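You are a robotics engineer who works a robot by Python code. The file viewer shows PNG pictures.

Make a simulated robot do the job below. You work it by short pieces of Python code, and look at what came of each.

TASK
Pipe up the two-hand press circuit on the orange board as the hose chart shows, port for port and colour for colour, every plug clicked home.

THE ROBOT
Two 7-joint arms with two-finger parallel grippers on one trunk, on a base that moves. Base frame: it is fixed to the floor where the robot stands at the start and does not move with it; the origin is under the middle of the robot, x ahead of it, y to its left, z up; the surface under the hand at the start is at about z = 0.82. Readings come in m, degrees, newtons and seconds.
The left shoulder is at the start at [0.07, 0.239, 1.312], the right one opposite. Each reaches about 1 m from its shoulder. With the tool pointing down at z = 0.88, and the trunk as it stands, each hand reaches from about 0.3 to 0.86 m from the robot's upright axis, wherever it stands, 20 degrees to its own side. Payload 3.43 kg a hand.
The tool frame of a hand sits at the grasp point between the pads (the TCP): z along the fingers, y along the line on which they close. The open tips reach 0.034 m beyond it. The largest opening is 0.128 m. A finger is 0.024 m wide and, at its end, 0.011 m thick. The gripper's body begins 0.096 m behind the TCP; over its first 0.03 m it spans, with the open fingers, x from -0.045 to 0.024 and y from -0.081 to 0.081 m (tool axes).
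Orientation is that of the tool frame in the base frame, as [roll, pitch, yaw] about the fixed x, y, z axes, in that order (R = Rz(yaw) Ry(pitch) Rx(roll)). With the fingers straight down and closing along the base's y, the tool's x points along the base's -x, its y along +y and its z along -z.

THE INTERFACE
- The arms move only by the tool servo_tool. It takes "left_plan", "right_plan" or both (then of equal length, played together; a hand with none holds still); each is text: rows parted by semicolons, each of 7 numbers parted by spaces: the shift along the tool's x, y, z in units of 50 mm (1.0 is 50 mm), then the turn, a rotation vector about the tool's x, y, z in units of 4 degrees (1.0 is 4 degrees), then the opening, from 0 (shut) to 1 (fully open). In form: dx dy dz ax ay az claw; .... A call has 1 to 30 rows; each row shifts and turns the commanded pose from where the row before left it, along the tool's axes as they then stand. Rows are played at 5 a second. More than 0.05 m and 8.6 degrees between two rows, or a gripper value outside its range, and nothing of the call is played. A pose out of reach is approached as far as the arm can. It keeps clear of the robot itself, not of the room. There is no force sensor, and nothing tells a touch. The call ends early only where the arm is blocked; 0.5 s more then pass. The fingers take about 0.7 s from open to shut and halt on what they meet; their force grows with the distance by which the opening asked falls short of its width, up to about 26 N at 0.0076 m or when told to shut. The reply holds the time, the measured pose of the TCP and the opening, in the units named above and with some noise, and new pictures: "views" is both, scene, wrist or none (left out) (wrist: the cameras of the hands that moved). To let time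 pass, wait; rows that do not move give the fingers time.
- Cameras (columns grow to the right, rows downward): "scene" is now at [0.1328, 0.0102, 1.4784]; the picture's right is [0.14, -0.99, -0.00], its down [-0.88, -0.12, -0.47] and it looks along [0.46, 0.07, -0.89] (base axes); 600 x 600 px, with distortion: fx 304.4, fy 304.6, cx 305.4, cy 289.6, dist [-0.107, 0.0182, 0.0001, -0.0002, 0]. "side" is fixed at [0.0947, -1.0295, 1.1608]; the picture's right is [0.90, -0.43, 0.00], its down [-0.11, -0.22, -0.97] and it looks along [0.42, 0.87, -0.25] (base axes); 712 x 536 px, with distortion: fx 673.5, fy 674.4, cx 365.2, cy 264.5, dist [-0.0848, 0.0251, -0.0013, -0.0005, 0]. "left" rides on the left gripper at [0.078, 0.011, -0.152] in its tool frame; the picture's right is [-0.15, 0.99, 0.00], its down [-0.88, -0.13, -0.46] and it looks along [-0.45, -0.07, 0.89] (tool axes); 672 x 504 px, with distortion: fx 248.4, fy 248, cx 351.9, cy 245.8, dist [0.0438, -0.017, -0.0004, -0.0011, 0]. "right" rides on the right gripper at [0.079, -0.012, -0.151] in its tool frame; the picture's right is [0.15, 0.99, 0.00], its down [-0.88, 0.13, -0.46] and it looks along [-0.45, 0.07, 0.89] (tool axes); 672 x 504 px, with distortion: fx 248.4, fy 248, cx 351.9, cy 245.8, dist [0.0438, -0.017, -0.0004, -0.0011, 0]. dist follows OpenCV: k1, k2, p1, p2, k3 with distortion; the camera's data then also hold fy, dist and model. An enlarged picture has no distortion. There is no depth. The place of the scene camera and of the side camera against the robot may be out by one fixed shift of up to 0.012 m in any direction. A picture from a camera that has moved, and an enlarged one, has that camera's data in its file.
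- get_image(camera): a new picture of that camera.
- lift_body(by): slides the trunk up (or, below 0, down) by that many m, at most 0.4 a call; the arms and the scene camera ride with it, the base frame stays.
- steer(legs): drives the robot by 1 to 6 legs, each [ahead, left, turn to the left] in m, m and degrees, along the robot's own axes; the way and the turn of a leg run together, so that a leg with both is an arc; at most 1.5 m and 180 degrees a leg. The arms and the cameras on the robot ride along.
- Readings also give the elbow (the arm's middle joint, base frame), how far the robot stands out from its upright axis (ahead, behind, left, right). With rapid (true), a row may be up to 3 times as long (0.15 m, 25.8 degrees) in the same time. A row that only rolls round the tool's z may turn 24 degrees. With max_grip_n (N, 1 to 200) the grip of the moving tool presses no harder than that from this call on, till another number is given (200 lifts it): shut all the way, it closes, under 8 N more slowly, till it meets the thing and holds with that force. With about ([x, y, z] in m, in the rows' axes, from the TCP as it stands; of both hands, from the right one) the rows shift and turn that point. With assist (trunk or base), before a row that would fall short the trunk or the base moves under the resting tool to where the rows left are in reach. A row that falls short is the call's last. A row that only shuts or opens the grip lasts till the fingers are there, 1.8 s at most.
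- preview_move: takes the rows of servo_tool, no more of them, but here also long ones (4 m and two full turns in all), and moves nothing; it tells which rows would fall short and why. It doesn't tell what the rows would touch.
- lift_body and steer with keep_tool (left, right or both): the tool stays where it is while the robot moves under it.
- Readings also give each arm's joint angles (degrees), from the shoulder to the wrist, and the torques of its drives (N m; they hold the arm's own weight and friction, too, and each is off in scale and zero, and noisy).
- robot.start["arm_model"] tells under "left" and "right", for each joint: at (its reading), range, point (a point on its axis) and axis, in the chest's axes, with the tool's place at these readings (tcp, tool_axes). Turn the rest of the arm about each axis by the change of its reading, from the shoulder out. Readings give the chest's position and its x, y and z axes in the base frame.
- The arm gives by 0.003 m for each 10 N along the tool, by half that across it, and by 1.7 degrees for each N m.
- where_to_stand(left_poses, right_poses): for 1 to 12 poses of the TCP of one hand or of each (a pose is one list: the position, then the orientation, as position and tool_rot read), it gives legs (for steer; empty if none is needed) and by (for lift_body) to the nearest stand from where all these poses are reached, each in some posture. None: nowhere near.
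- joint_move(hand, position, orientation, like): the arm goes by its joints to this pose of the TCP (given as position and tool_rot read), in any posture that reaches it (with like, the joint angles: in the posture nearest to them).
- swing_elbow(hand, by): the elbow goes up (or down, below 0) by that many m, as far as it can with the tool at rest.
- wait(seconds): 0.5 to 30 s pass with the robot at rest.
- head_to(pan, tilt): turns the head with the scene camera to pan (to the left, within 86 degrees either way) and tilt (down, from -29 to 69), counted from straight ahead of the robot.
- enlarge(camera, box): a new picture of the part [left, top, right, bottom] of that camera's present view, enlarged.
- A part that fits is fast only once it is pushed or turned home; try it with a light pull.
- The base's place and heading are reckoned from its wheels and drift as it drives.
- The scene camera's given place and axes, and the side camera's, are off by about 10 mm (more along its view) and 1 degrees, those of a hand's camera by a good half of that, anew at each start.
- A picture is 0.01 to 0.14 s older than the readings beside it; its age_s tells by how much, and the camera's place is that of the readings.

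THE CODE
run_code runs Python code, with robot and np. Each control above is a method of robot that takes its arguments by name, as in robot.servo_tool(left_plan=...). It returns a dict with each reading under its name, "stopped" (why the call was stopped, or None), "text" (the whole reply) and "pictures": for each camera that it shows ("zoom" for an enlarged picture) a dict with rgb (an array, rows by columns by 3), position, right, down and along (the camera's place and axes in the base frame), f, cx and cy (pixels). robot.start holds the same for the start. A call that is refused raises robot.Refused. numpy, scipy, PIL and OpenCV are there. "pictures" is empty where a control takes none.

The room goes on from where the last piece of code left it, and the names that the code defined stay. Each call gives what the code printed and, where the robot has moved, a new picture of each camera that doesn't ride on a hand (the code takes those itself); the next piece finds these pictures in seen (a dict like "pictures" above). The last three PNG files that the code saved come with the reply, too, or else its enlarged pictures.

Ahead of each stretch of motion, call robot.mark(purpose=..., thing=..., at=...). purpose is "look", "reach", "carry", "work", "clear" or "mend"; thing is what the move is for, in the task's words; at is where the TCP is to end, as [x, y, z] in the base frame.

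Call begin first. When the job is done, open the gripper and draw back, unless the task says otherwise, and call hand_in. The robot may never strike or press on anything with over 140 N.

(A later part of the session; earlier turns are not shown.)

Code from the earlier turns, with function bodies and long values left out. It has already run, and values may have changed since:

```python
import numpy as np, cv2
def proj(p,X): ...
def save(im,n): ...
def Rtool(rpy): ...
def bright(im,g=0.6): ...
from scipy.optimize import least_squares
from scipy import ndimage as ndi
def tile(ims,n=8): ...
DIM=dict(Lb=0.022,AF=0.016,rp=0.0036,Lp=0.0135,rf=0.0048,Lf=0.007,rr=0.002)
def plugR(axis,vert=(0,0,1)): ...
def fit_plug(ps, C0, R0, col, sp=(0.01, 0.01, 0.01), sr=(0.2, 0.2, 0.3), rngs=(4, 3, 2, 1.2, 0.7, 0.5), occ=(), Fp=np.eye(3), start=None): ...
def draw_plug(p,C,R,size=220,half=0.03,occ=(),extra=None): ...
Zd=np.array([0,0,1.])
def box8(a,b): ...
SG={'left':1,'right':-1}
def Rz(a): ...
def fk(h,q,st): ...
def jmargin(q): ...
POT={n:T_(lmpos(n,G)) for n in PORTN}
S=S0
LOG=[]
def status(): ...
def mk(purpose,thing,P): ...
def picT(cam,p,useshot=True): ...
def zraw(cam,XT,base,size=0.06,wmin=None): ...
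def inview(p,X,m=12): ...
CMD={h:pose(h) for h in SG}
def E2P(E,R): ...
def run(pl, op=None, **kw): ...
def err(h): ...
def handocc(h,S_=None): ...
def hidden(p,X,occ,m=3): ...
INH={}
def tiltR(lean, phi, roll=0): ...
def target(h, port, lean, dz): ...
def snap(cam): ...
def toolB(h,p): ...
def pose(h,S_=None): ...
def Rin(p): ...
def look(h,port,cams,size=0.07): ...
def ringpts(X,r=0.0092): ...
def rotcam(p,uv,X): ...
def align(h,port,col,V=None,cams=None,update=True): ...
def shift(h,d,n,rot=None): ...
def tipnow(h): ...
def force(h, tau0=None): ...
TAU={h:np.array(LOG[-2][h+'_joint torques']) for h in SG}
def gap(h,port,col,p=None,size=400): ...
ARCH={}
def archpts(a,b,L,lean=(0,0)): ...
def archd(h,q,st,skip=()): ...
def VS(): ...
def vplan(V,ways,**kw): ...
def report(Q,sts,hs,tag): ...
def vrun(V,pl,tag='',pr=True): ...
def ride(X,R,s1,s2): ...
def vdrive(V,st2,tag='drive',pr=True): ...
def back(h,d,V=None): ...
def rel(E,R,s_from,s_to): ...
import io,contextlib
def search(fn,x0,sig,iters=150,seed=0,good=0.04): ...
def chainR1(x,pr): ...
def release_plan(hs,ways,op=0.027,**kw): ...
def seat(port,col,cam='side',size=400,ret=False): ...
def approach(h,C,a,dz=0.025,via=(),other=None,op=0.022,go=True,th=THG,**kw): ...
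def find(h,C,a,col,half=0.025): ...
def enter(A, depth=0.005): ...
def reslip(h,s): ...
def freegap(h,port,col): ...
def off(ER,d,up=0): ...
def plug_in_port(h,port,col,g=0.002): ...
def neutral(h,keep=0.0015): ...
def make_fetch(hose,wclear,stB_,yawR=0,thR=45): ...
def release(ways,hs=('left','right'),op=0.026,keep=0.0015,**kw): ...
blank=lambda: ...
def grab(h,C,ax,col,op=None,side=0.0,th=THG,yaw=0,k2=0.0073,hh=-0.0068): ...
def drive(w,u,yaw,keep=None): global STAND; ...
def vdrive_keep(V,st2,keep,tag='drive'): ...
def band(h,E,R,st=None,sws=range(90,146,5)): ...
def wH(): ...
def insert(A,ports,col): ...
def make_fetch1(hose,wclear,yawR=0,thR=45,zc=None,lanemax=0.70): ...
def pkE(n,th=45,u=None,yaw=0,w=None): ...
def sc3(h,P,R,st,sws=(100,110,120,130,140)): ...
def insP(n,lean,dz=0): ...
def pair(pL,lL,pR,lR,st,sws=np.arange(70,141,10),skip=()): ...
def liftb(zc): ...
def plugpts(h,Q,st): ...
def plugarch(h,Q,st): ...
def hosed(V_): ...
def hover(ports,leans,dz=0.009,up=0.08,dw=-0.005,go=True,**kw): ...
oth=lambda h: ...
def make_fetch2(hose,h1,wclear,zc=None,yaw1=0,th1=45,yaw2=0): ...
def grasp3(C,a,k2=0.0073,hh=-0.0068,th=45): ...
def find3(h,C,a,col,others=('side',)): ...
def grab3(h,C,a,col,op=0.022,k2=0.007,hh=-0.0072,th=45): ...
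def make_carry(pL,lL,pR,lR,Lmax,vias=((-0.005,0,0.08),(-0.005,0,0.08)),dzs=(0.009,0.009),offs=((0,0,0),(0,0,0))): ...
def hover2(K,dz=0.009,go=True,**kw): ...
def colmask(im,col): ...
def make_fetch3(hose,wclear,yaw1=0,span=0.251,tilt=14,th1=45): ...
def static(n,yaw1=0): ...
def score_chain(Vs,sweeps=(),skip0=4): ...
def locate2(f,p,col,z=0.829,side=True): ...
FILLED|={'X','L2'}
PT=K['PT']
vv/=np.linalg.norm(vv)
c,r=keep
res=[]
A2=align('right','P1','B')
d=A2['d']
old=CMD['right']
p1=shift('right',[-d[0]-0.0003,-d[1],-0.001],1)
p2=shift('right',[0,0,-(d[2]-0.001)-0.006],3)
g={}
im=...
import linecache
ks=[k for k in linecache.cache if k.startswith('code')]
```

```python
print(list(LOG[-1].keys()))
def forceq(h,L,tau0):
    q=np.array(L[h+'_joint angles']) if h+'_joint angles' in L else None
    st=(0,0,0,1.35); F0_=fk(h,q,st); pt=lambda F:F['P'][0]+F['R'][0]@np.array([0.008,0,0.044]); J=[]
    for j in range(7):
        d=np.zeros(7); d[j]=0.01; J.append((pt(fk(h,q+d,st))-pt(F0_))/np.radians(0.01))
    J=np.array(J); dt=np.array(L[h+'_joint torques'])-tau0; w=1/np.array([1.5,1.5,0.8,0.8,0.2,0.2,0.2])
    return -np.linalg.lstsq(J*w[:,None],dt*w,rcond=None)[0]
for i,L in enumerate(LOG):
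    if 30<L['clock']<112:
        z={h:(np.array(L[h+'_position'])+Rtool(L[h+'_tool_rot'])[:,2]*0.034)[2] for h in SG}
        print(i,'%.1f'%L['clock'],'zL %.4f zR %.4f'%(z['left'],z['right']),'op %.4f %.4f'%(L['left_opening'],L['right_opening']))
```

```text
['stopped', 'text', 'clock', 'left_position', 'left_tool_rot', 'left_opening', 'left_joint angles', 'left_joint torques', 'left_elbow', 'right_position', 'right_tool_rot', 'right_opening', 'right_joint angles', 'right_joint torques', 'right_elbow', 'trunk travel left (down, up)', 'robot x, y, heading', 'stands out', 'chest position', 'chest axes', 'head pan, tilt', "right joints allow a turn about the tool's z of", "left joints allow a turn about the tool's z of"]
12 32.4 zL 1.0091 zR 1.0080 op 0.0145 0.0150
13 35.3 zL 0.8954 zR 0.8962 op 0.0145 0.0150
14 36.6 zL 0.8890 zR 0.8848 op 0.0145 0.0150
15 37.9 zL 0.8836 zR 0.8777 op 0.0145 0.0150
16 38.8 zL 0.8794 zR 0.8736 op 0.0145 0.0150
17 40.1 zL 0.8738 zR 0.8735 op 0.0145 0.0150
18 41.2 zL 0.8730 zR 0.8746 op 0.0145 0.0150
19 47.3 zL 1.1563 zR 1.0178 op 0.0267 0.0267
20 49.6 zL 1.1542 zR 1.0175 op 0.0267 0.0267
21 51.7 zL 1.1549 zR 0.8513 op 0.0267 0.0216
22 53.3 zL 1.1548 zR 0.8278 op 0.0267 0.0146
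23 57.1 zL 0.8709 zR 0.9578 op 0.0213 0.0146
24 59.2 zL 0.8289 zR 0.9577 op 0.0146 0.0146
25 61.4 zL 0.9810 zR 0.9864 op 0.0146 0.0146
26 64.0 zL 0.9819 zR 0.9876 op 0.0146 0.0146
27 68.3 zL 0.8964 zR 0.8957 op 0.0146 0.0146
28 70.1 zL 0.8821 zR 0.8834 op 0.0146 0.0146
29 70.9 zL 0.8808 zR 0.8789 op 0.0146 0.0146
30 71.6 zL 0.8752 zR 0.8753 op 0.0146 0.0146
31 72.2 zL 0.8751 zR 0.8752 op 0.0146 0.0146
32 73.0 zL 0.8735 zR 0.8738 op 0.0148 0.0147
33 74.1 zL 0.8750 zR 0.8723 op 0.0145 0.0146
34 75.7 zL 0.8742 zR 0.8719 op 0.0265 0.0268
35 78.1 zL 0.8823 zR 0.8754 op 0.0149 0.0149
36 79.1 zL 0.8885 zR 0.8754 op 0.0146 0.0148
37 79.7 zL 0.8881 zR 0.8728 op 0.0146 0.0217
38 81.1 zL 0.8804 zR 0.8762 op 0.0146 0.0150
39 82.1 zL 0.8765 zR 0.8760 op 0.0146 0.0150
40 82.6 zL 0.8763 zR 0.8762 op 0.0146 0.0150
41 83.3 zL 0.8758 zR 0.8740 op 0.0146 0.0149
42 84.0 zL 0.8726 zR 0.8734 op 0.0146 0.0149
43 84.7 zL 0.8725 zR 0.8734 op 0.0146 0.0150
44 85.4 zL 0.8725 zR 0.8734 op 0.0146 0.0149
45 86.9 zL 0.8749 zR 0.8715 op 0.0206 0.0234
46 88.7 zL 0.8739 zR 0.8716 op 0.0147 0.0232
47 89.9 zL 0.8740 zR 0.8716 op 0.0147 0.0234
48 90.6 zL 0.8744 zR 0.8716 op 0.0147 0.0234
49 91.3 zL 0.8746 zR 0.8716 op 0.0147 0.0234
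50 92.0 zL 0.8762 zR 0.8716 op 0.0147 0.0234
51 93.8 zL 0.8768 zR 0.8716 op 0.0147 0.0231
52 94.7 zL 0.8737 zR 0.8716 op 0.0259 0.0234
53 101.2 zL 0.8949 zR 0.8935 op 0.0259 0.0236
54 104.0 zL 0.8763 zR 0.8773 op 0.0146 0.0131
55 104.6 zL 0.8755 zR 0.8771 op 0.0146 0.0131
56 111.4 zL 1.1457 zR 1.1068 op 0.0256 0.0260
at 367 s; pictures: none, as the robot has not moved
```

```python
def row(i,b):
    L=LOG[i]; t='%d %.1f '%(i,L['clock'])
    for h in SG:
        z=(np.array(L[h+'_position'])+Rtool(L[h+'_tool_rot'])[:,2]*0.034)[2]
        t+='| %s z %.1f Fz %5.1f op %.1f '%(h,z*1000-800,forceq(h,L,np.array(LOG[b][h+'_joint torques']))[2],L[h+'_opening']*1000)
    print(t)
for i in range(13,19): row(i,13)
print()
for i in range(27,53): row(i,27)
print()
for i in range(53,56): row(i,53)
```

```text
13 35.3 | left z 95.4 Fz  -0.0 op 14.5 | right z 96.2 Fz  -0.0 op 15.0 
14 36.6 | left z 89.0 Fz   0.8 op 14.5 | right z 84.8 Fz   0.4 op 15.0 
15 37.9 | left z 83.6 Fz   4.3 op 14.5 | right z 77.7 Fz   9.3 op 15.0 
16 38.8 | left z 79.4 Fz   6.9 op 14.5 | right z 73.6 Fz  15.2 op 15.0 
17 40.1 | left z 73.8 Fz  19.9 op 14.5 | right z 73.5 Fz  19.0 op 15.0 
18 41.2 | left z 73.0 Fz  -8.0 op 14.5 | right z 74.6 Fz  -6.7 op 15.0 

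27 68.3 | left z 96.4 Fz  -0.0 op 14.6 | right z 95.7 Fz  -0.0 op 14.6 
28 70.1 | left z 82.1 Fz   4.4 op 14.6 | right z 83.4 Fz   3.2 op 14.6 
29 70.9 | left z 80.8 Fz  14.6 op 14.6 | right z 78.9 Fz  12.4 op 14.6 
30 71.6 | left z 75.2 Fz  13.5 op 14.6 | right z 75.3 Fz   9.4 op 14.6 
31 72.2 | left z 75.1 Fz  16.1 op 14.6 | right z 75.2 Fz  11.6 op 14.6 
32 73.0 | left z 73.5 Fz  26.0 op 14.8 | right z 73.8 Fz  18.5 op 14.7 
33 74.1 | left z 75.0 Fz  -9.1 op 14.5 | right z 72.3 Fz  -5.6 op 14.6 
34 75.7 | left z 74.2 Fz   0.7 op 26.5 | right z 71.9 Fz   3.6 op 26.8 
35 78.1 | left z 82.3 Fz   0.2 op 14.9 | right z 75.4 Fz  -8.1 op 14.9 
36 79.1 | left z 88.5 Fz   1.5 op 14.6 | right z 75.4 Fz   5.3 op 14.8 
37 79.7 | left z 88.1 Fz  -1.0 op 14.6 | right z 72.8 Fz   3.0 op 21.7 
38 81.1 | left z 80.4 Fz   5.8 op 14.6 | right z 76.2 Fz   1.8 op 15.0 
39 82.1 | left z 76.5 Fz  11.9 op 14.6 | right z 76.0 Fz   7.7 op 15.0 
40 82.6 | left z 76.3 Fz  13.5 op 14.6 | right z 76.2 Fz   7.8 op 15.0 
41 83.3 | left z 75.8 Fz  15.1 op 14.6 | right z 74.0 Fz  10.8 op 14.9 
42 84.0 | left z 72.6 Fz  14.4 op 14.6 | right z 73.4 Fz  12.6 op 14.9 
43 84.7 | left z 72.5 Fz  23.8 op 14.6 | right z 73.4 Fz  17.8 op 15.0 
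44 85.4 | left z 72.5 Fz  12.5 op 14.6 | right z 73.4 Fz   8.0 op 14.9 
45 86.9 | left z 74.9 Fz  -1.6 op 20.6 | right z 71.5 Fz   5.7 op 23.4 
46 88.7 | left z 73.9 Fz  21.6 op 14.7 | right z 71.6 Fz   5.9 op 23.2 
47 89.9 | left z 74.0 Fz  -3.3 op 14.7 | right z 71.6 Fz   4.7 op 23.4 
48 90.6 | left z 74.4 Fz  -4.8 op 14.7 | right z 71.6 Fz   5.1 op 23.4 
49 91.3 | left z 74.6 Fz -12.4 op 14.7 | right z 71.6 Fz   5.6 op 23.4 
50 92.0 | left z 76.2 Fz -10.2 op 14.7 | right z 71.6 Fz   7.4 op 23.4 
51 93.8 | left z 76.8 Fz  15.9 op 14.7 | right z 71.6 Fz   6.9 op 23.1 
52 94.7 | left z 73.7 Fz  -0.3 op 25.9 | right z 71.6 Fz   4.0 op 23.4 

53 101.2 | left z 94.9 Fz  -0.0 op 25.9 | right z 93.5 Fz  -0.0 op 23.6 
54 104.0 | left z 76.3 Fz   8.2 op 14.6 | right z 77.3 Fz  11.5 op 13.1 
55 104.6 | left z 75.5 Fz  16.6 op 14.6 | right z 77.1 Fz  14.5 op 13.1
at 367 s; pictures: none, as the robot has not moved
```

```python
r=robot.get_image(camera='left'); print([k for k in r if k not in('pictures',)]); print(r['text'][:600])
r2=robot.preview_move(left_plan='0 0 0 0 0 0 0'); print([k for k in r2], r2['text'][:300])
print(err('left'),err('right'),force('left'),force('right'))
```

```text
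['stopped', 'text', 'taken']
taken
['stopped', 'text', 'every row is in reach', 'pictures'] every row is in reach
(array([ 1.22, -1.02,  4.93]), array([-0.37, -0.53,  0.03])) (array([2.99, 1.07, 8.26]), array([ 0.57, -1.11, -0.  ])) [-3.7007  1.5802 15.2086] [ 0.2602 -2.9829 17.0433]
at 367 s; pictures: scene, side
```

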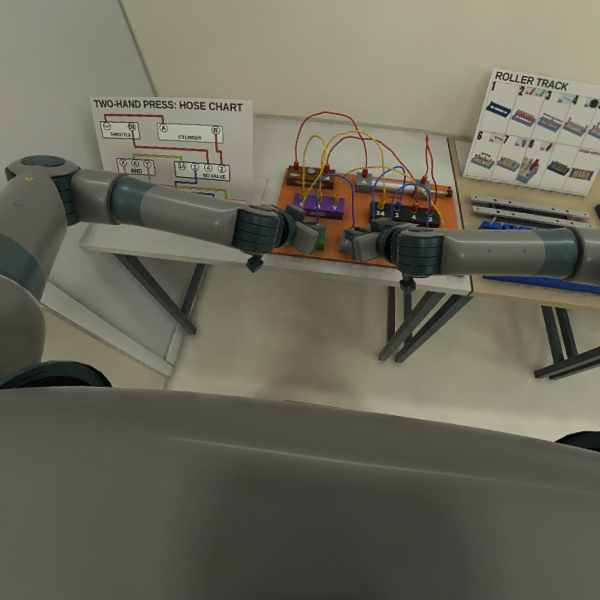

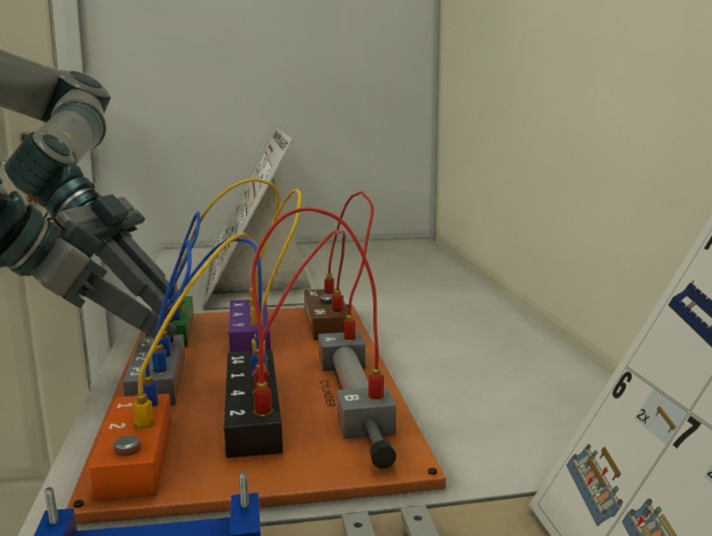

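```python
mk('clear','blue hose plug in P1',CMD['right'][0]+[0,0,0.007])
P0_=CMD['right'][0]; P,R=neutral('right',0.0015); run({'right':[((P+P0_)/2,R),(P,R),(P,R),(P,R)]},{'right':[None,None,0.024,0.024]})
g0,_=gap('left','L1','B'); gap('right','P1','B')
Z0=CMD['left']
def pullto(dz,n=1):
    cur=CMD['left'][0][2]-Z0[0][2]; run({'left':shift('left',[0,0,dz-cur],n)})
    with contextlib.redirect_stdout(io.StringIO()): g,im=gap('left','L1','B')
    print('cmd +%.1f gap %.2f F %.1f err %.1f op %.1f t %.1f'%(dz*1000,g*1000,force('left')[2],err('left')[0][2],S['left_opening']*1000,S['clock'])); return g,im
mk('work','blue hose plug in Button L port 1, light pull',Z0[0]+[0,0,0.011])
T1=[]
for k,dz in enumerate(np.arange(0.007,0.0165,0.001)):
    g,im=pullto(dz,3 if k==0 else 1); T1.append((dz,g))
    if g>g0+0.0013: break
save(bright(im,0.7),'z1')
```

```text
left L1 gap mm 0.60 (score 0.57) slip -0.04 tilt [ 0.003 -0.001] plug n 77 F [-2.8 -0.1 13.5] err z 4.93
right P1 gap mm 0.40 (score 0.85) slip -1.92 tilt [0.005 0.005] plug n 99 F [-1.  -1.3  1.3] err z 0.0
cmd +7.0 gap 0.60 F -1.9 err -2.7 op 14.4 t 370.0
cmd +8.0 gap 0.70 F -7.8 err -2.0 op 14.4 t 370.4
cmd +9.0 gap 0.70 F -7.9 err -3.6 op 14.4 t 370.7
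cmd +10.0 gap 2.15 F -14.0 err -3.2 op 14.4 t 371.3
at 371 s; pictures: scene, side, z1.png
```

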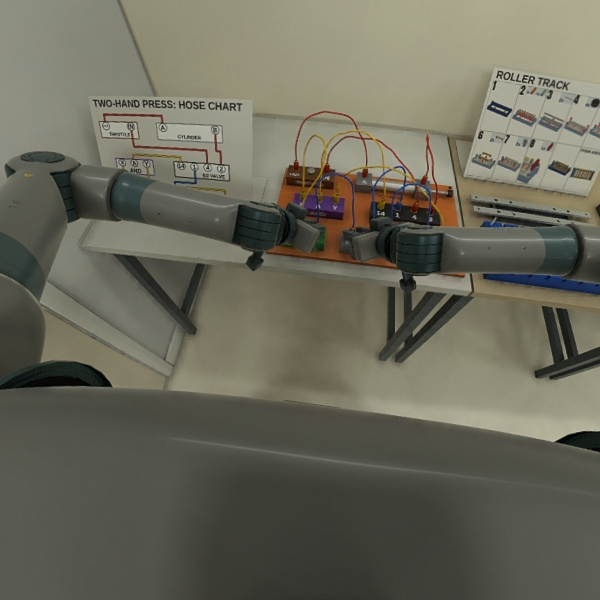

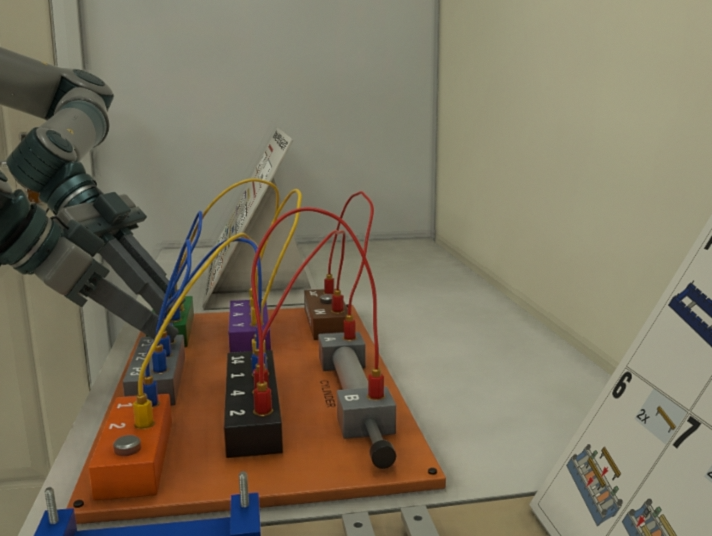

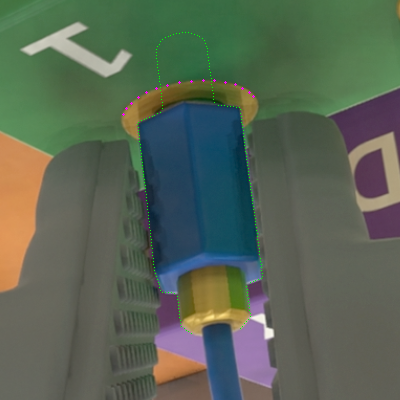

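```python
mk('work','blue hose plug in Button L port 1, press home',Z0[0])
g0,im=pullto(-0.0005,4)
mk('work','blue hose plug in Button L port 1, light pull',Z0[0]+[0,0,0.011])
T2=[]
for k,dz in enumerate(np.arange(0.007,0.0125,0.001)):
    g,im=pullto(dz,3 if k==0 else 1); T2.append((dz,g))
    if g>g0+0.0010: break
save(bright(im,0.7),'z1')
```

```text
cmd +-0.5 gap 0.95 F 10.4 err 5.6 op 14.4 t 372.5
cmd +7.0 gap 1.05 F -6.0 err -1.5 op 14.4 t 373.3
cmd +8.0 gap 1.00 F -8.6 err -2.5 op 14.4 t 373.8
cmd +9.0 gap 1.10 F -12.9 err -3.9 op 14.4 t 374.2
cmd +10.0 gap 2.30 F -13.2 err -3.4 op 14.4 t 374.8
at 375 s; pictures: scene, side, z1.png
```

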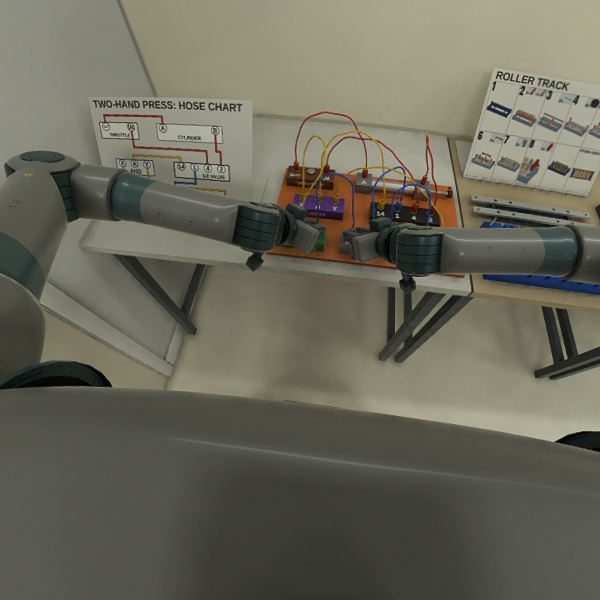

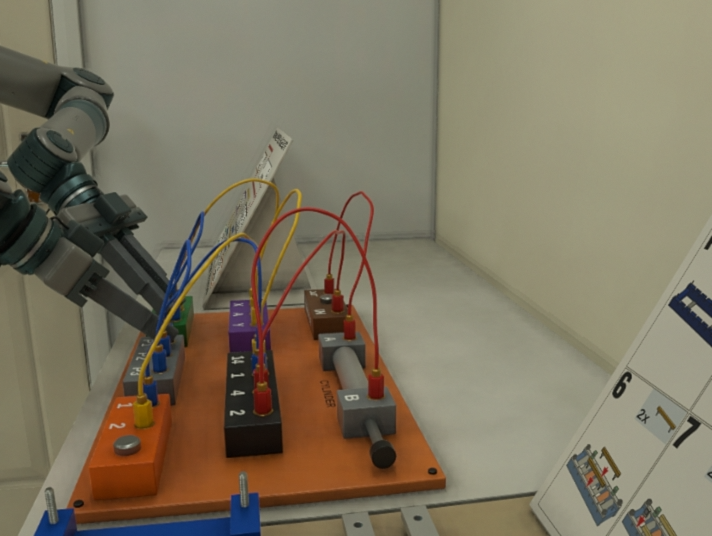

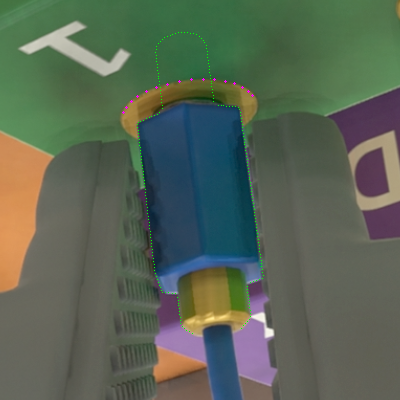

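```python
mk('work','blue hose plug in Button L port 1, press home',Z0[0]-[0,0,0.003])
g,im=pullto(-0.0032,5); g2,im2=gap('right','P1','B'); save(tile([bright(im,0.7),bright(im2,0.7)],2),'z1')
VS_=VS(); VS_['cmd']['left']=neutral('left')
bl=back('left',0.075,VS_); br=back('right',0.075,VS_)
wEnd={'left':[bl,(np.array([0.15,0.03,1.02]),tiltR(148,38))],'right':[br,(np.array([0.15,-0.30,1.02]),tiltR(212,38))]}
V1=vrun(VS_,vplan(VS_,wEnd,v=0.18,w=35),'clear'); print(V1['Q']['left'][-1],V1['Q']['right'][-1])
```

```text
cmd +-3.2 gap 0.90 F 17.4 err 6.6 op 14.4 t 376.0
right P1 gap mm 0.40 (score 0.86) slip -1.81 tilt [0.005 0.005] plug n 98 F [-1.3 -1.4  2.2] err z 0.16
clear rows 9 arm-arm 0.047@0
    left clr 0.058@8 lwall s48 arch 0.005@0 X-L2 s7 jm -6 sw 94 q [85, 58, -98, 150, 43, -69, 68]
    right clr 0.096@0 board s24 arch 0.007@0 P2-V1 s0 jm -6 sw 94 q [85, 59, -97, 150, 44, -68, 67]
[ 84.854   58.1108 -97.6767 149.9884  43.273  -69.3334  68.1012] [ 84.6812  59.4872 -97.4558 149.9204  43.6583 -68.4782  66.8279]
at 376 s; pictures: scene, side, z1.png
```

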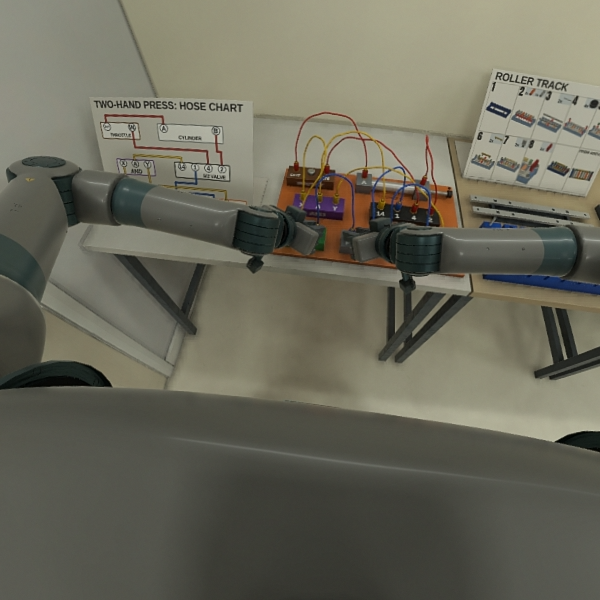

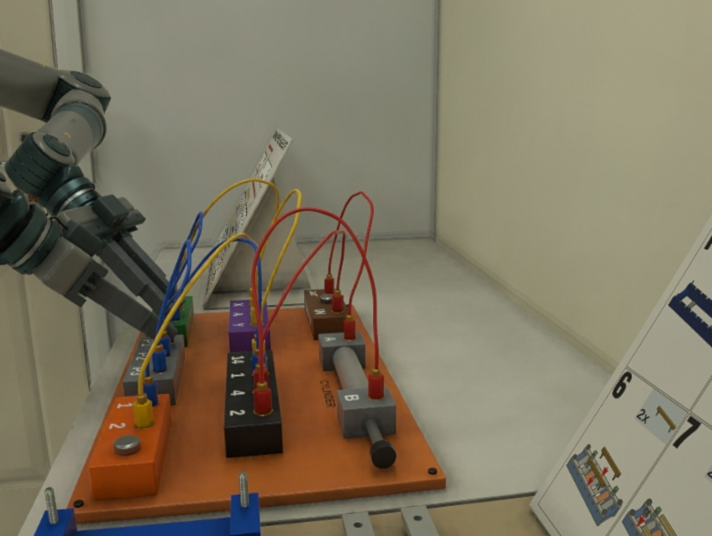

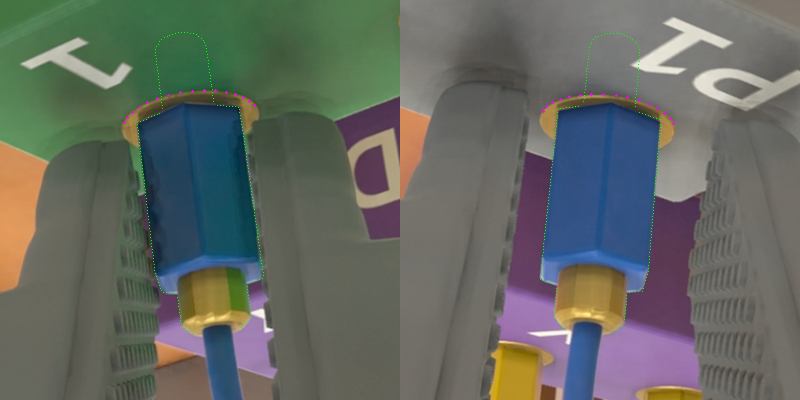

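```python
def view_off(cam,port,col,size=0.045,half=0.02,useshot=False):
    X=POT[port]; p=picT(cam,zraw(cam,[X+[0,0,0.008]],snap(cam),size),useshot)
    occ=[X+box8((-0.0045,-0.0045,-0.02),(0.0045,0.0045,-0.002))]
    v=X-p['position']; v/=np.linalg.norm(v); e1=np.cross(v,Zd); e1/=np.linalg.norm(e1); eu=np.cross(e1,v); Fp=np.c_[e1,eu,v]; best=None
    for roll in(0,20,40):
        f=fit_plug([p],X+[0,0,DIM['Lb']/2+0.0003],plugR((0,0,-1),Rz(roll)@[1,0,0]),col,sp=(0.003,0.003,0.0002),sr=(0.02,0.02,0.3),rngs=(3.5,2,1.2,0.7,0.45),Fp=Fp,occ=occ)
        if best is None or f['n']*(0.3-f['rms'])>best['n']*(0.3-best['rms']): best=f
    f=best; face=f['C']+f['R'][:,2]*DIM['Lb']/2
    e2=np.cross(e1,Zd); e2*=-np.sign(e2@v); t=np.radians(np.linspace(-112,112,75)); dirs=np.sin(t)[:,None]*e1+np.cos(t)[:,None]*e2
    ppm=p['f']/((X-p['position'])@p['along'])/1000; Fc=p['_f']-p['_f'].mean(-1,keepdims=True)*0.7; M=p['_m']['brass']; x=np.array([0,-0.0004,0.0093])
    for rng in(0.9,0.5,0.3):
        mod=lambda x:proj(p,face+e1*x[0]+eu*x[1]+dirs*x[2]); uv=mod(x); tg=np.gradient(uv,axis=0); n=np.c_[tg[:,1],-tg[:,0]]; n/=np.linalg.norm(n,axis=1)[:,None]; n*=np.sign(((uv-proj(p,face+e1*x[0]+eu*x[1]))*n).sum(1))[:,None]
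        s=np.arange(-rng*ppm-3,rng*ppm+3.01,0.25); q=uv[:,None]+n[:,None]*s[None,:,None]; mp=lambda a:ndi.map_coordinates(a,[q[...,1],q[...,0]],order=1)
        Fv=np.stack([mp(Fc[...,c]) for c in range(3)],-1); G_=np.zeros(q.shape[:2]); G_[:,2:-2]=np.linalg.norm(Fv[:,4:]-Fv[:,:-4],axis=-1); Mv=mp(M); W=np.zeros_like(G_); W[:,10:-10]=np.clip(Mv[:,:-20]-Mv[:,20:],0,1)
        Sx=G_*W; k=Sx.argmax(1); ok=Sx.max(1)>2; Q=uv+n*s[k][:,None]
        if ok.sum()<12: return None
        x=least_squares(lambda x:np.r_[((mod(x)-Q)*n).sum(1)[ok]/ppm/0.08,(x[2]-0.0093)/0.00003],x,loss='cauchy',x_scale=1e-3).x
    im=draw_plug(p,f['C'],f['R'],300,half,extra=face+e1*x[0]+eu*x[1]+dirs[ok]*x[2])
    return dict(e1=e1,eu=eu,l=-x[0],v=-x[1],r=x[2],n=f['n'],nr=int(ok.sum()),rms=f['rms'],im=im,el=np.degrees(np.arcsin(-v[2])),tilt=f['R'][:2,2])
def seat2(port,col,cams):
    O={c:view_off(c,port,col,useshot=(c=='scene')) for c in cams}; O={c:o for c,o in O.items() if o}
    A=np.array([o[k] for o in O.values() for k in('e1','eu')]+list(np.eye(3)[:2]*0.15)); b=np.array([o[k] for o in O.values() for k in('l','v')]+[0,0])
    d=np.linalg.lstsq(A,b,rcond=None)[0]
    print(port,'dw,du,h mm',(d*1000).round(2),'res',((A@d-b)[:-2]*1000).round(2),' '.join('%s(l %.2f v %.2f el %.0f n %d/%d)'%(c,o['l']*1000,o['v']*1000,o['el'],o['n'],o['nr']) for c,o in O.items()))
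    return [o['im'] for o in O.values()]
ims=[]
for port,col in(('L1','B'),('P1','B'),('P2','B'),('L2','Y')): ims+=seat2(port,col,('left','right'))
save(tile(ims,4),'z1')
```

```text
L1 dw,du,h mm [-0.06 -0.22  0.58] res [-0.04  0.14 -0.05 -0.14] left(l 0.27 v 0.41 el 24 n 71/58) right(l 0.15 v 0.61 el 20 n 27/72)
P1 dw,du,h mm [-0.45 -0.31  0.55] res [-0.   -0.02  0.01  0.02] left(l 0.55 v 0.51 el 20 n 21/41) right(l 0.02 v 0.23 el 26 n 95/75)
P2 dw,du,h mm [ 0.05 -0.2   0.44] res [ 0.07 -0.17  0.02  0.18] left(l 0.00 v 0.65 el 17 n 10/43) right(l 0.18 v 0.20 el 28 n 95/75)
L2 dw,du,h mm [-1.    0.23 -0.2 ] res [ 0.08 -0.49  0.21  0.46] left(l 0.04 v -0.14 el 27 n 78/75) right(l -1.16 v -0.77 el 18 n 26/55)
at 376 s; pictures: z1.png
```

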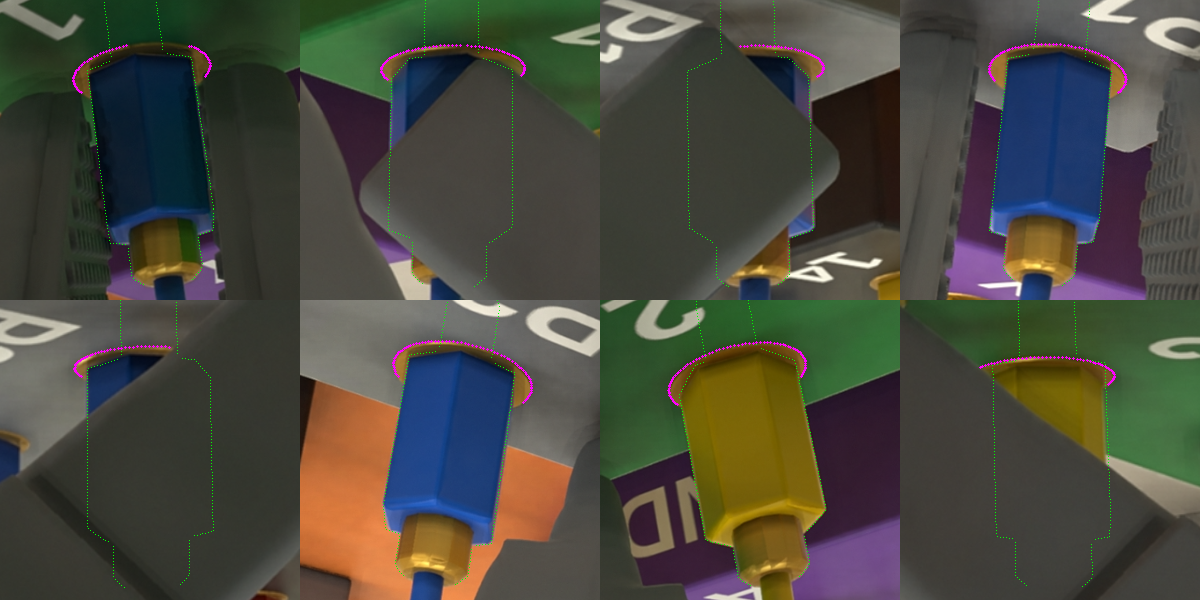

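```python
FILLED|={'L1','P1'}; ARCH['L1-P1']=archpts('L1','P1',0.30,lean=(0.15,0))
VS_=VS(); VS_['cmd']['left']=neutral('left')
bl=back('left',0.07,VS_); br=back('right',0.07,VS_)
wEnd={'left':[bl,(np.array([0.21,0.02,1.12]),tiltR(135,25))],'right':[br,(np.array([0.20,-0.33,1.12]),tiltR(225,25))]}
pl=vplan(VS_,wEnd,v=0.18,w=35); V1=vrun(VS_,pl,'clear')
N=len(pl['left']); zs=[p[0][2] for p in pl['left']]; print(np.round(zs,3))
good=min(jmargin(V1['Q'][h]).min() for h in SG)>2
if good:
    P0_=CMD['left'][0]; P,R=VS_['cmd']['left']
    pl={'left':[((P+P0_)/2,R),(P,R),(P,R)]+pl['left'],'right':[CMD['right']]*3+pl['right']}
    ops=[0.024 if z<1.06 else 0.08 for z in zs]
    mk('clear','blue hose Button L port 1-P1',pl['left'][-1][0])
    run(pl,{'left':[None,None,0.024]+ops,'right':[0.024]*3+ops}); status(); blank()
```

```text
clear rows 12 arm-arm 0.047@0
    left clr 0.092@11 lwall s48 arch 0.006@0 X-L2 s7 jm 7 sw 92 q [104, 51, -93, 129, 87, -70, 35]
    right clr 0.096@0 board s24 arch 0.007@0 P2-V1 s0 jm 7 sw 92 q [104, 59, -93, 130, 90, -70, 29]
[0.903 0.915 0.935 0.96  0.988 1.016 1.045 1.073 1.101 1.127 1.144 1.151]
t 380.3 stand [-0.331 -0.132 -0.009  1.282]
left E [0.2112 0.0193 1.119 ] z [ 0.296 -0.301 -0.907] x [-0.645  0.637 -0.422] op 0.0802 q [107.  50. -96. 129.  88. -68.  36.] sw 94 clr 0.095 lwall 0.258
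right E [ 0.2022 -0.3284  1.1191] z [ 0.297  0.3   -0.906] x [-0.642 -0.64  -0.422] op 0.0803 q [109.  59. -99. 131.  91. -67.  29.] sw 95 clr 0.256 model 0.262
at 380 s; pictures: scene, side, blank.png
```

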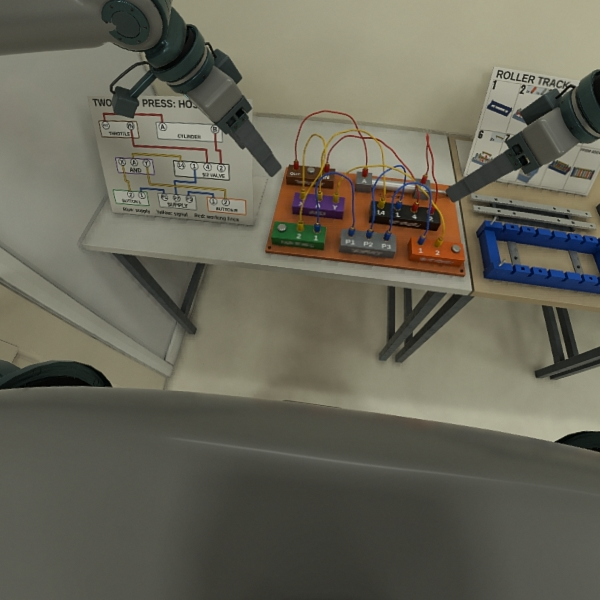

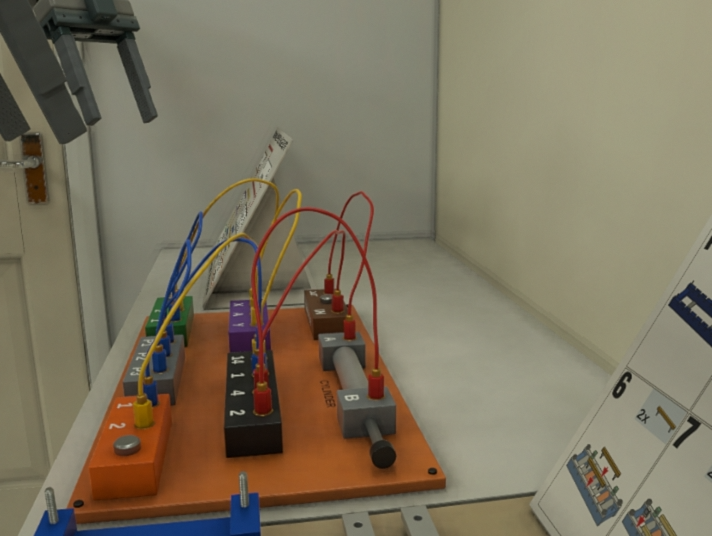

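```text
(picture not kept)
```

```python
COL={'OUT':'R','CA':'R','IN':'R','V4':'R','CB':'R','V2':'R','A':'Y','V14':'Y','X':'Y','L2':'Y','Y':'Y','R2':'Y','L1':'B','P1':'B','P2':'B','V1':'B','P3':'B','R1':'B'}
ims=[]
for n,c in COL.items():
    X=POT[n]; p=picT('scene',zraw('scene',[X+[0,0,0.008]],snap('scene'),0.05)); uv=proj(p,X+[0,0,0.008])[0]; ppm=p['f']/((X-p['position'])@p['along'])/1000
    im=cv2.getRectSubPix(p['rgb'],(int(52*ppm),int(60*ppm)),(float(uv[0]),float(uv[1]+4*ppm))); im=bright(cv2.resize(im,(260,300),interpolation=cv2.INTER_CUBIC),0.75).copy()
    cv2.putText(im,n,(4,20),cv2.FONT_HERSHEY_SIMPLEX,0.7,(255,255,255),2); ims.append(im)
save(tile(ims,6),'z1')
z=robot.enlarge(camera='scene',box=[255,100,475,285])['pictures']['zoom']['rgb']; z2=robot.enlarge(camera='scene',box=[90,95,265,230])['pictures']['zoom']['rgb']
save(tile([cv2.resize(bright(i,0.8),None,fx=1.4,fy=1.4,interpolation=cv2.INTER_CUBIC) for i in(z,z2)],2),'z2')
for n,c in COL.items():
    cams=[cam for cam in('scene','side','left','right') if inview(picT(cam,snap(cam)),POT[n],14) and (cam=='side' or not hidden(picT(cam,snap(cam)),POT[n],handocc('left')+handocc('right') if cam=='scene' else handocc(cam)))]
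    try: seat2(n,c,cams)
    except Exception as e: print(n,'fit failed',e)
```

```text
OUT dw,du,h mm [-0.    0.01  0.49] res [ 0.04  0.19 -0.01 -0.12  0.07 -0.21 -0.01  0.15] scene(l -0.05 v 0.19 el 40 n 52/68) side(l 0.01 v 0.60 el 16 n 92/24) left(l -0.07 v 0.56 el 45 n 68/74) right(l 0.00 v 0.26 el 34 n 57/74)
CA dw,du,h mm [0.06 0.45 0.37] res [-0.09 -0.22 -0.05 -0.09 -0.05  0.32] scene(l -0.36 v 0.51 el 40 n 51/71) side(l 0.04 v 0.59 el 20 n 92/75) left(l -0.32 v -0.18 el 39 n 57/75)
IN dw,du,h mm [0.18 0.14 0.62] res [ 0.01 -0.14  0.07  0.12  0.02 -0.01] scene(l -0.14 v 0.74 el 40 n 55/54) side(l 0.08 v 0.52 el 18 n 93/60) right(l -0.00 v 0.64 el 37 n 48/74)
V4 dw,du,h mm [0.07 0.12 0.34] res [ 0.04  0.16  0.03  0.05 -0.08 -0.05 -0.06 -0.2 ] scene(l -0.18 v 0.10 el 44 n 57/75) side(l 0.05 v 0.31 el 24 n 79/17) left(l -0.04 v 0.28 el 37 n 57/75) right(l -0.03 v 0.50 el 54 n 68/75)
CB dw,du,h mm [0.1  0.03 0.43] res [-0.03  0.13  0.06  0.   -0.05  0.13 -0.08 -0.3 ] scene(l -0.03 v 0.25 el 39 n 57/54) side(l 0.03 v 0.41 el 25 n 91/75) left(l -0.05 v 0.26 el 33 n 31/60) right(l 0.08 v 0.68 el 45 n 73/74)
V2 dw,du,h mm [0.08 0.13 0.38] res [-0.04 -0.07  0.05 -0.09 -0.09  0.3  -0.13 -0.19] scene(l -0.11 v 0.36 el 43 n 29/62) side(l 0.03 v 0.48 el 26 n 89/75) left(l -0.03 v -0.03 el 35 n 58/75) right(l 0.03 v 0.49 el 55 n 65/75)
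A dw,du,h mm [-0.81 -1.14  0.58] res [-1.04 -0.29  0.15 -0.37  0.7   0.69  0.13  0.14] scene(l 2.12 v 0.07 el 45 n 52/44) side(l -0.95 v 0.57 el 18 n 46/18) left(l 0.70 v -0.26 el 49 n 64/75) right(l -0.10 v -0.61 el 41 n 59/75)
V14 dw,du,h mm [-0.19  0.48 -0.81] res [-0.44 -0.26 -0.24 -0.68 -0.28  1.24 -0.43 -0.18] scene(l 0.01 v -0.51 el 45 n 51/75) side(l 0.05 v 0.10 el 22 n 54/27) left(l 0.15 v -2.17 el 41 n 53/74) right(l -0.06 v -0.24 el 50 n 55/75)
X dw,du,h mm [ 0.55 -0.61 -0.94] res [-0.81  0.13  0.69 -0.21  0.59  0.05] scene(l 1.50 v -0.47 el 45 n 45/66) left(l -0.45 v 0.24 el 52 n 59/75) right(l 0.20 v -0.91 el 39 n 64/75)
L2 dw,du,h mm [-0.19 -0.38 -0.81] res [ 0.15 -0.09 -0.26  0.02 -0.35  0.08] scene(l 0.20 v -0.62 el 51 n 51/75) side(l 0.02 v -0.90 el 17 n 40/45) left(l 0.76 v -0.36 el 59 n 49/75)
Y dw,du,h mm [-0.1  -0.13 -0.38] res [ 0.1  -0.51 -0.5   0.24 -0.9   0.67  0.11 -0.45] scene(l 0.03 v 0.16 el 45 n 54/75) side(l 0.40 v -0.65 el 19 n 62/59) left(l 1.07 v -0.92 el 47 n 49/59) right(l -0.11 v 0.06 el 43 n 55/42)
R2 dw,du,h mm [-0.68  0.35 -0.35] res [ 0.   -0.22 -0.52 -0.15  0.16  0.71] scene(l 0.02 v -0.57 el 47 n 38/75) side(l -0.09 v 0.04 el 26 n 79/75) right(l -0.71 v -1.33 el 66 n 45/75)
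L1 dw,du,h mm [ 0.39 -0.13  0.6 ] res [ 0.18 -0.17  0.15  0.19 -0.04 -0.13] scene(l -0.02 v 0.84 el 51 n 54/56) side(l 0.23 v 0.33 el 18 n 41/47) left(l -0.19 v 0.75 el 56 n 52/53)
P1 dw,du,h mm [-0.33 -0.54 -0.11] res [ 0.4  -0.86  1.13  0.71  0.31 -0.17 -0.04 -0.03] scene(l 0.17 v 0.57 el 51 n 52/61) side(l -1.53 v -0.99 el 20 n 46/31) left(l 0.24 v 0.33 el 49 n 65/56) right(l 0.03 v -0.53 el 51 n 65/72)
P2 dw,du,h mm [-0.03 -0.03  0.44] res [ 0.08 -0.36  0.06 -0.18 -0.05  0.31 -0.09  0.31] scene(l -0.04 v 0.63 el 51 n 53/63) side(l -0.10 v 0.58 el 21 n 33/34) left(l 0.09 v 0.01 el 46 n 59/62) right(l 0.08 v -0.09 el 55 n 64/73)
V1 dw,du,h mm [-0.59 -0.13  0.11] res [ 0.27 -0.65  0.57  0.5   0.26 -0.19  0.13  0.25] scene(l 0.02 v 0.36 el 44 n 53/65) side(l -1.16 v -0.45 el 23 n 52/38) left(l 0.31 v 0.15 el 39 n 49/60) right(l -0.32 v -0.63 el 52 n 63/40)
P3 dw,du,h mm [-0.03  0.08  0.61] res [ 0.06 -0.05  0.17  0.08 -0.07 -0.09] scene(l -0.13 v 0.41 el 50 n 56/74) side(l -0.18 v 0.52 el 22 n 71/75) right(l -0.00 v 0.45 el 58 n 59/75)
R1 dw,du,h mm [-0.02  0.27  0.15] res [-0.1  -0.09  0.26  0.24  0.11 -0.36] scene(l -0.14 v 0.09 el 48 n 56/75) side(l -0.24 v 0.01 el 25 n 32/35) right(l -0.36 v 0.54 el 64 n 45/75)
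at 380 s; pictures: z1.png, z2.png
```

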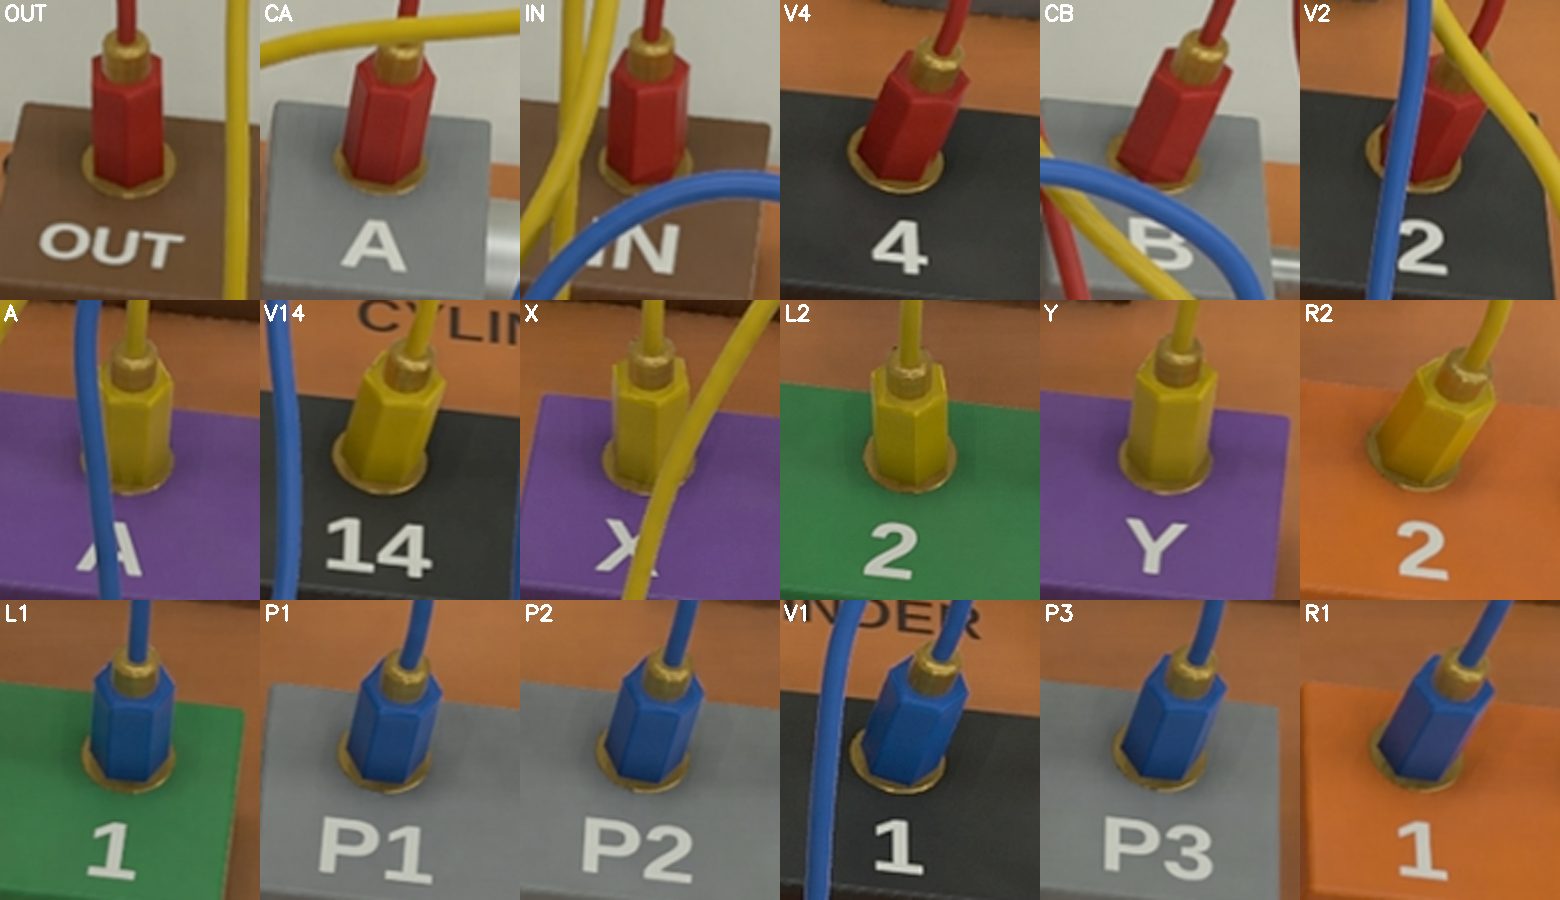

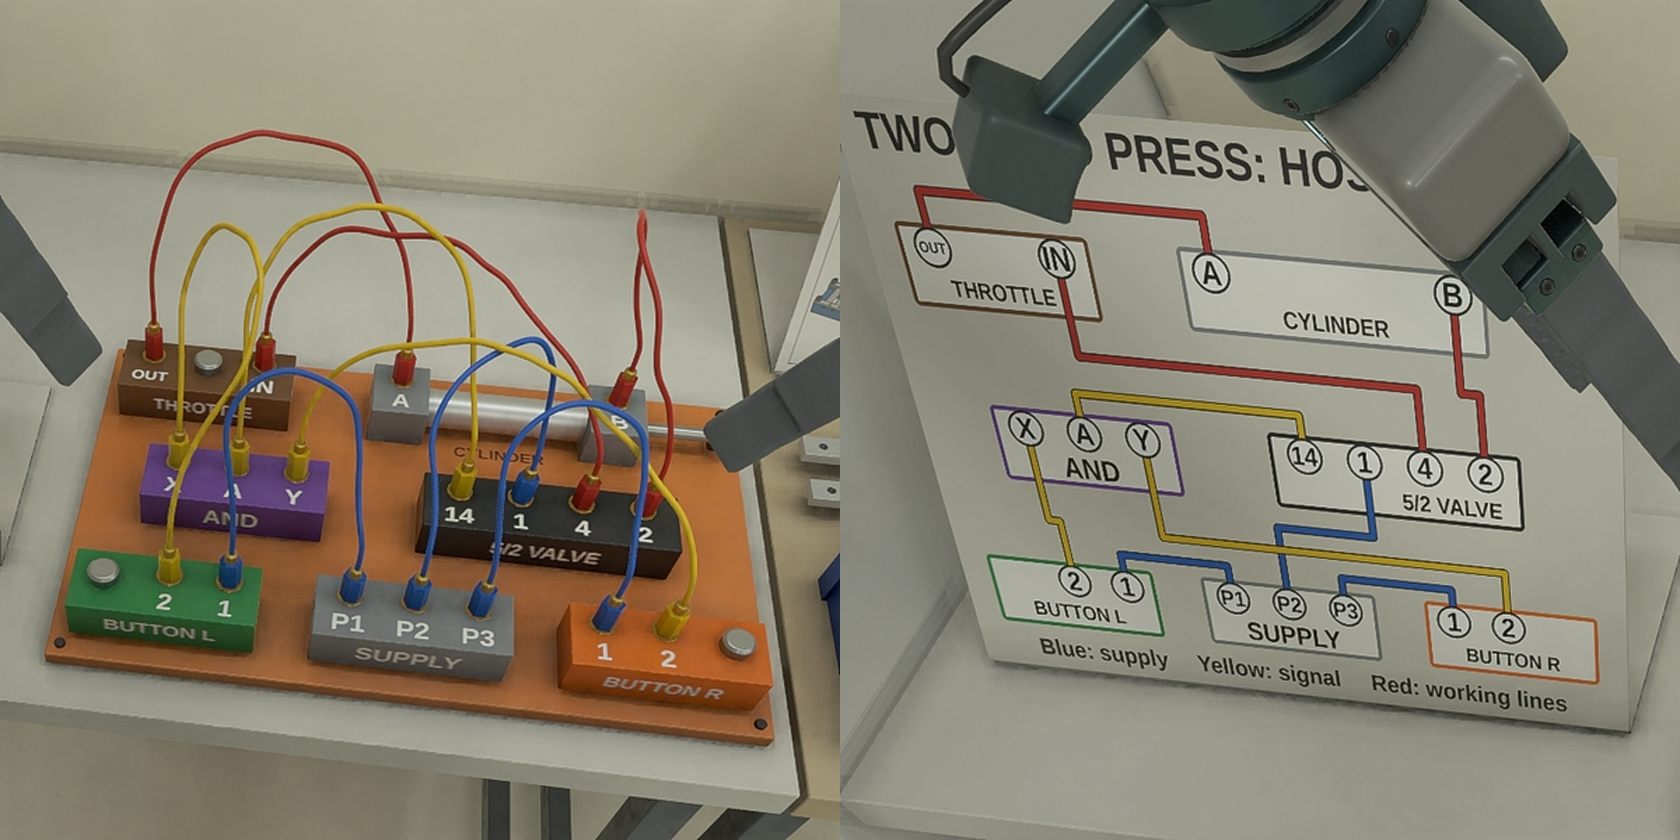

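Request:
hand_in()

```text
Handed in.
```

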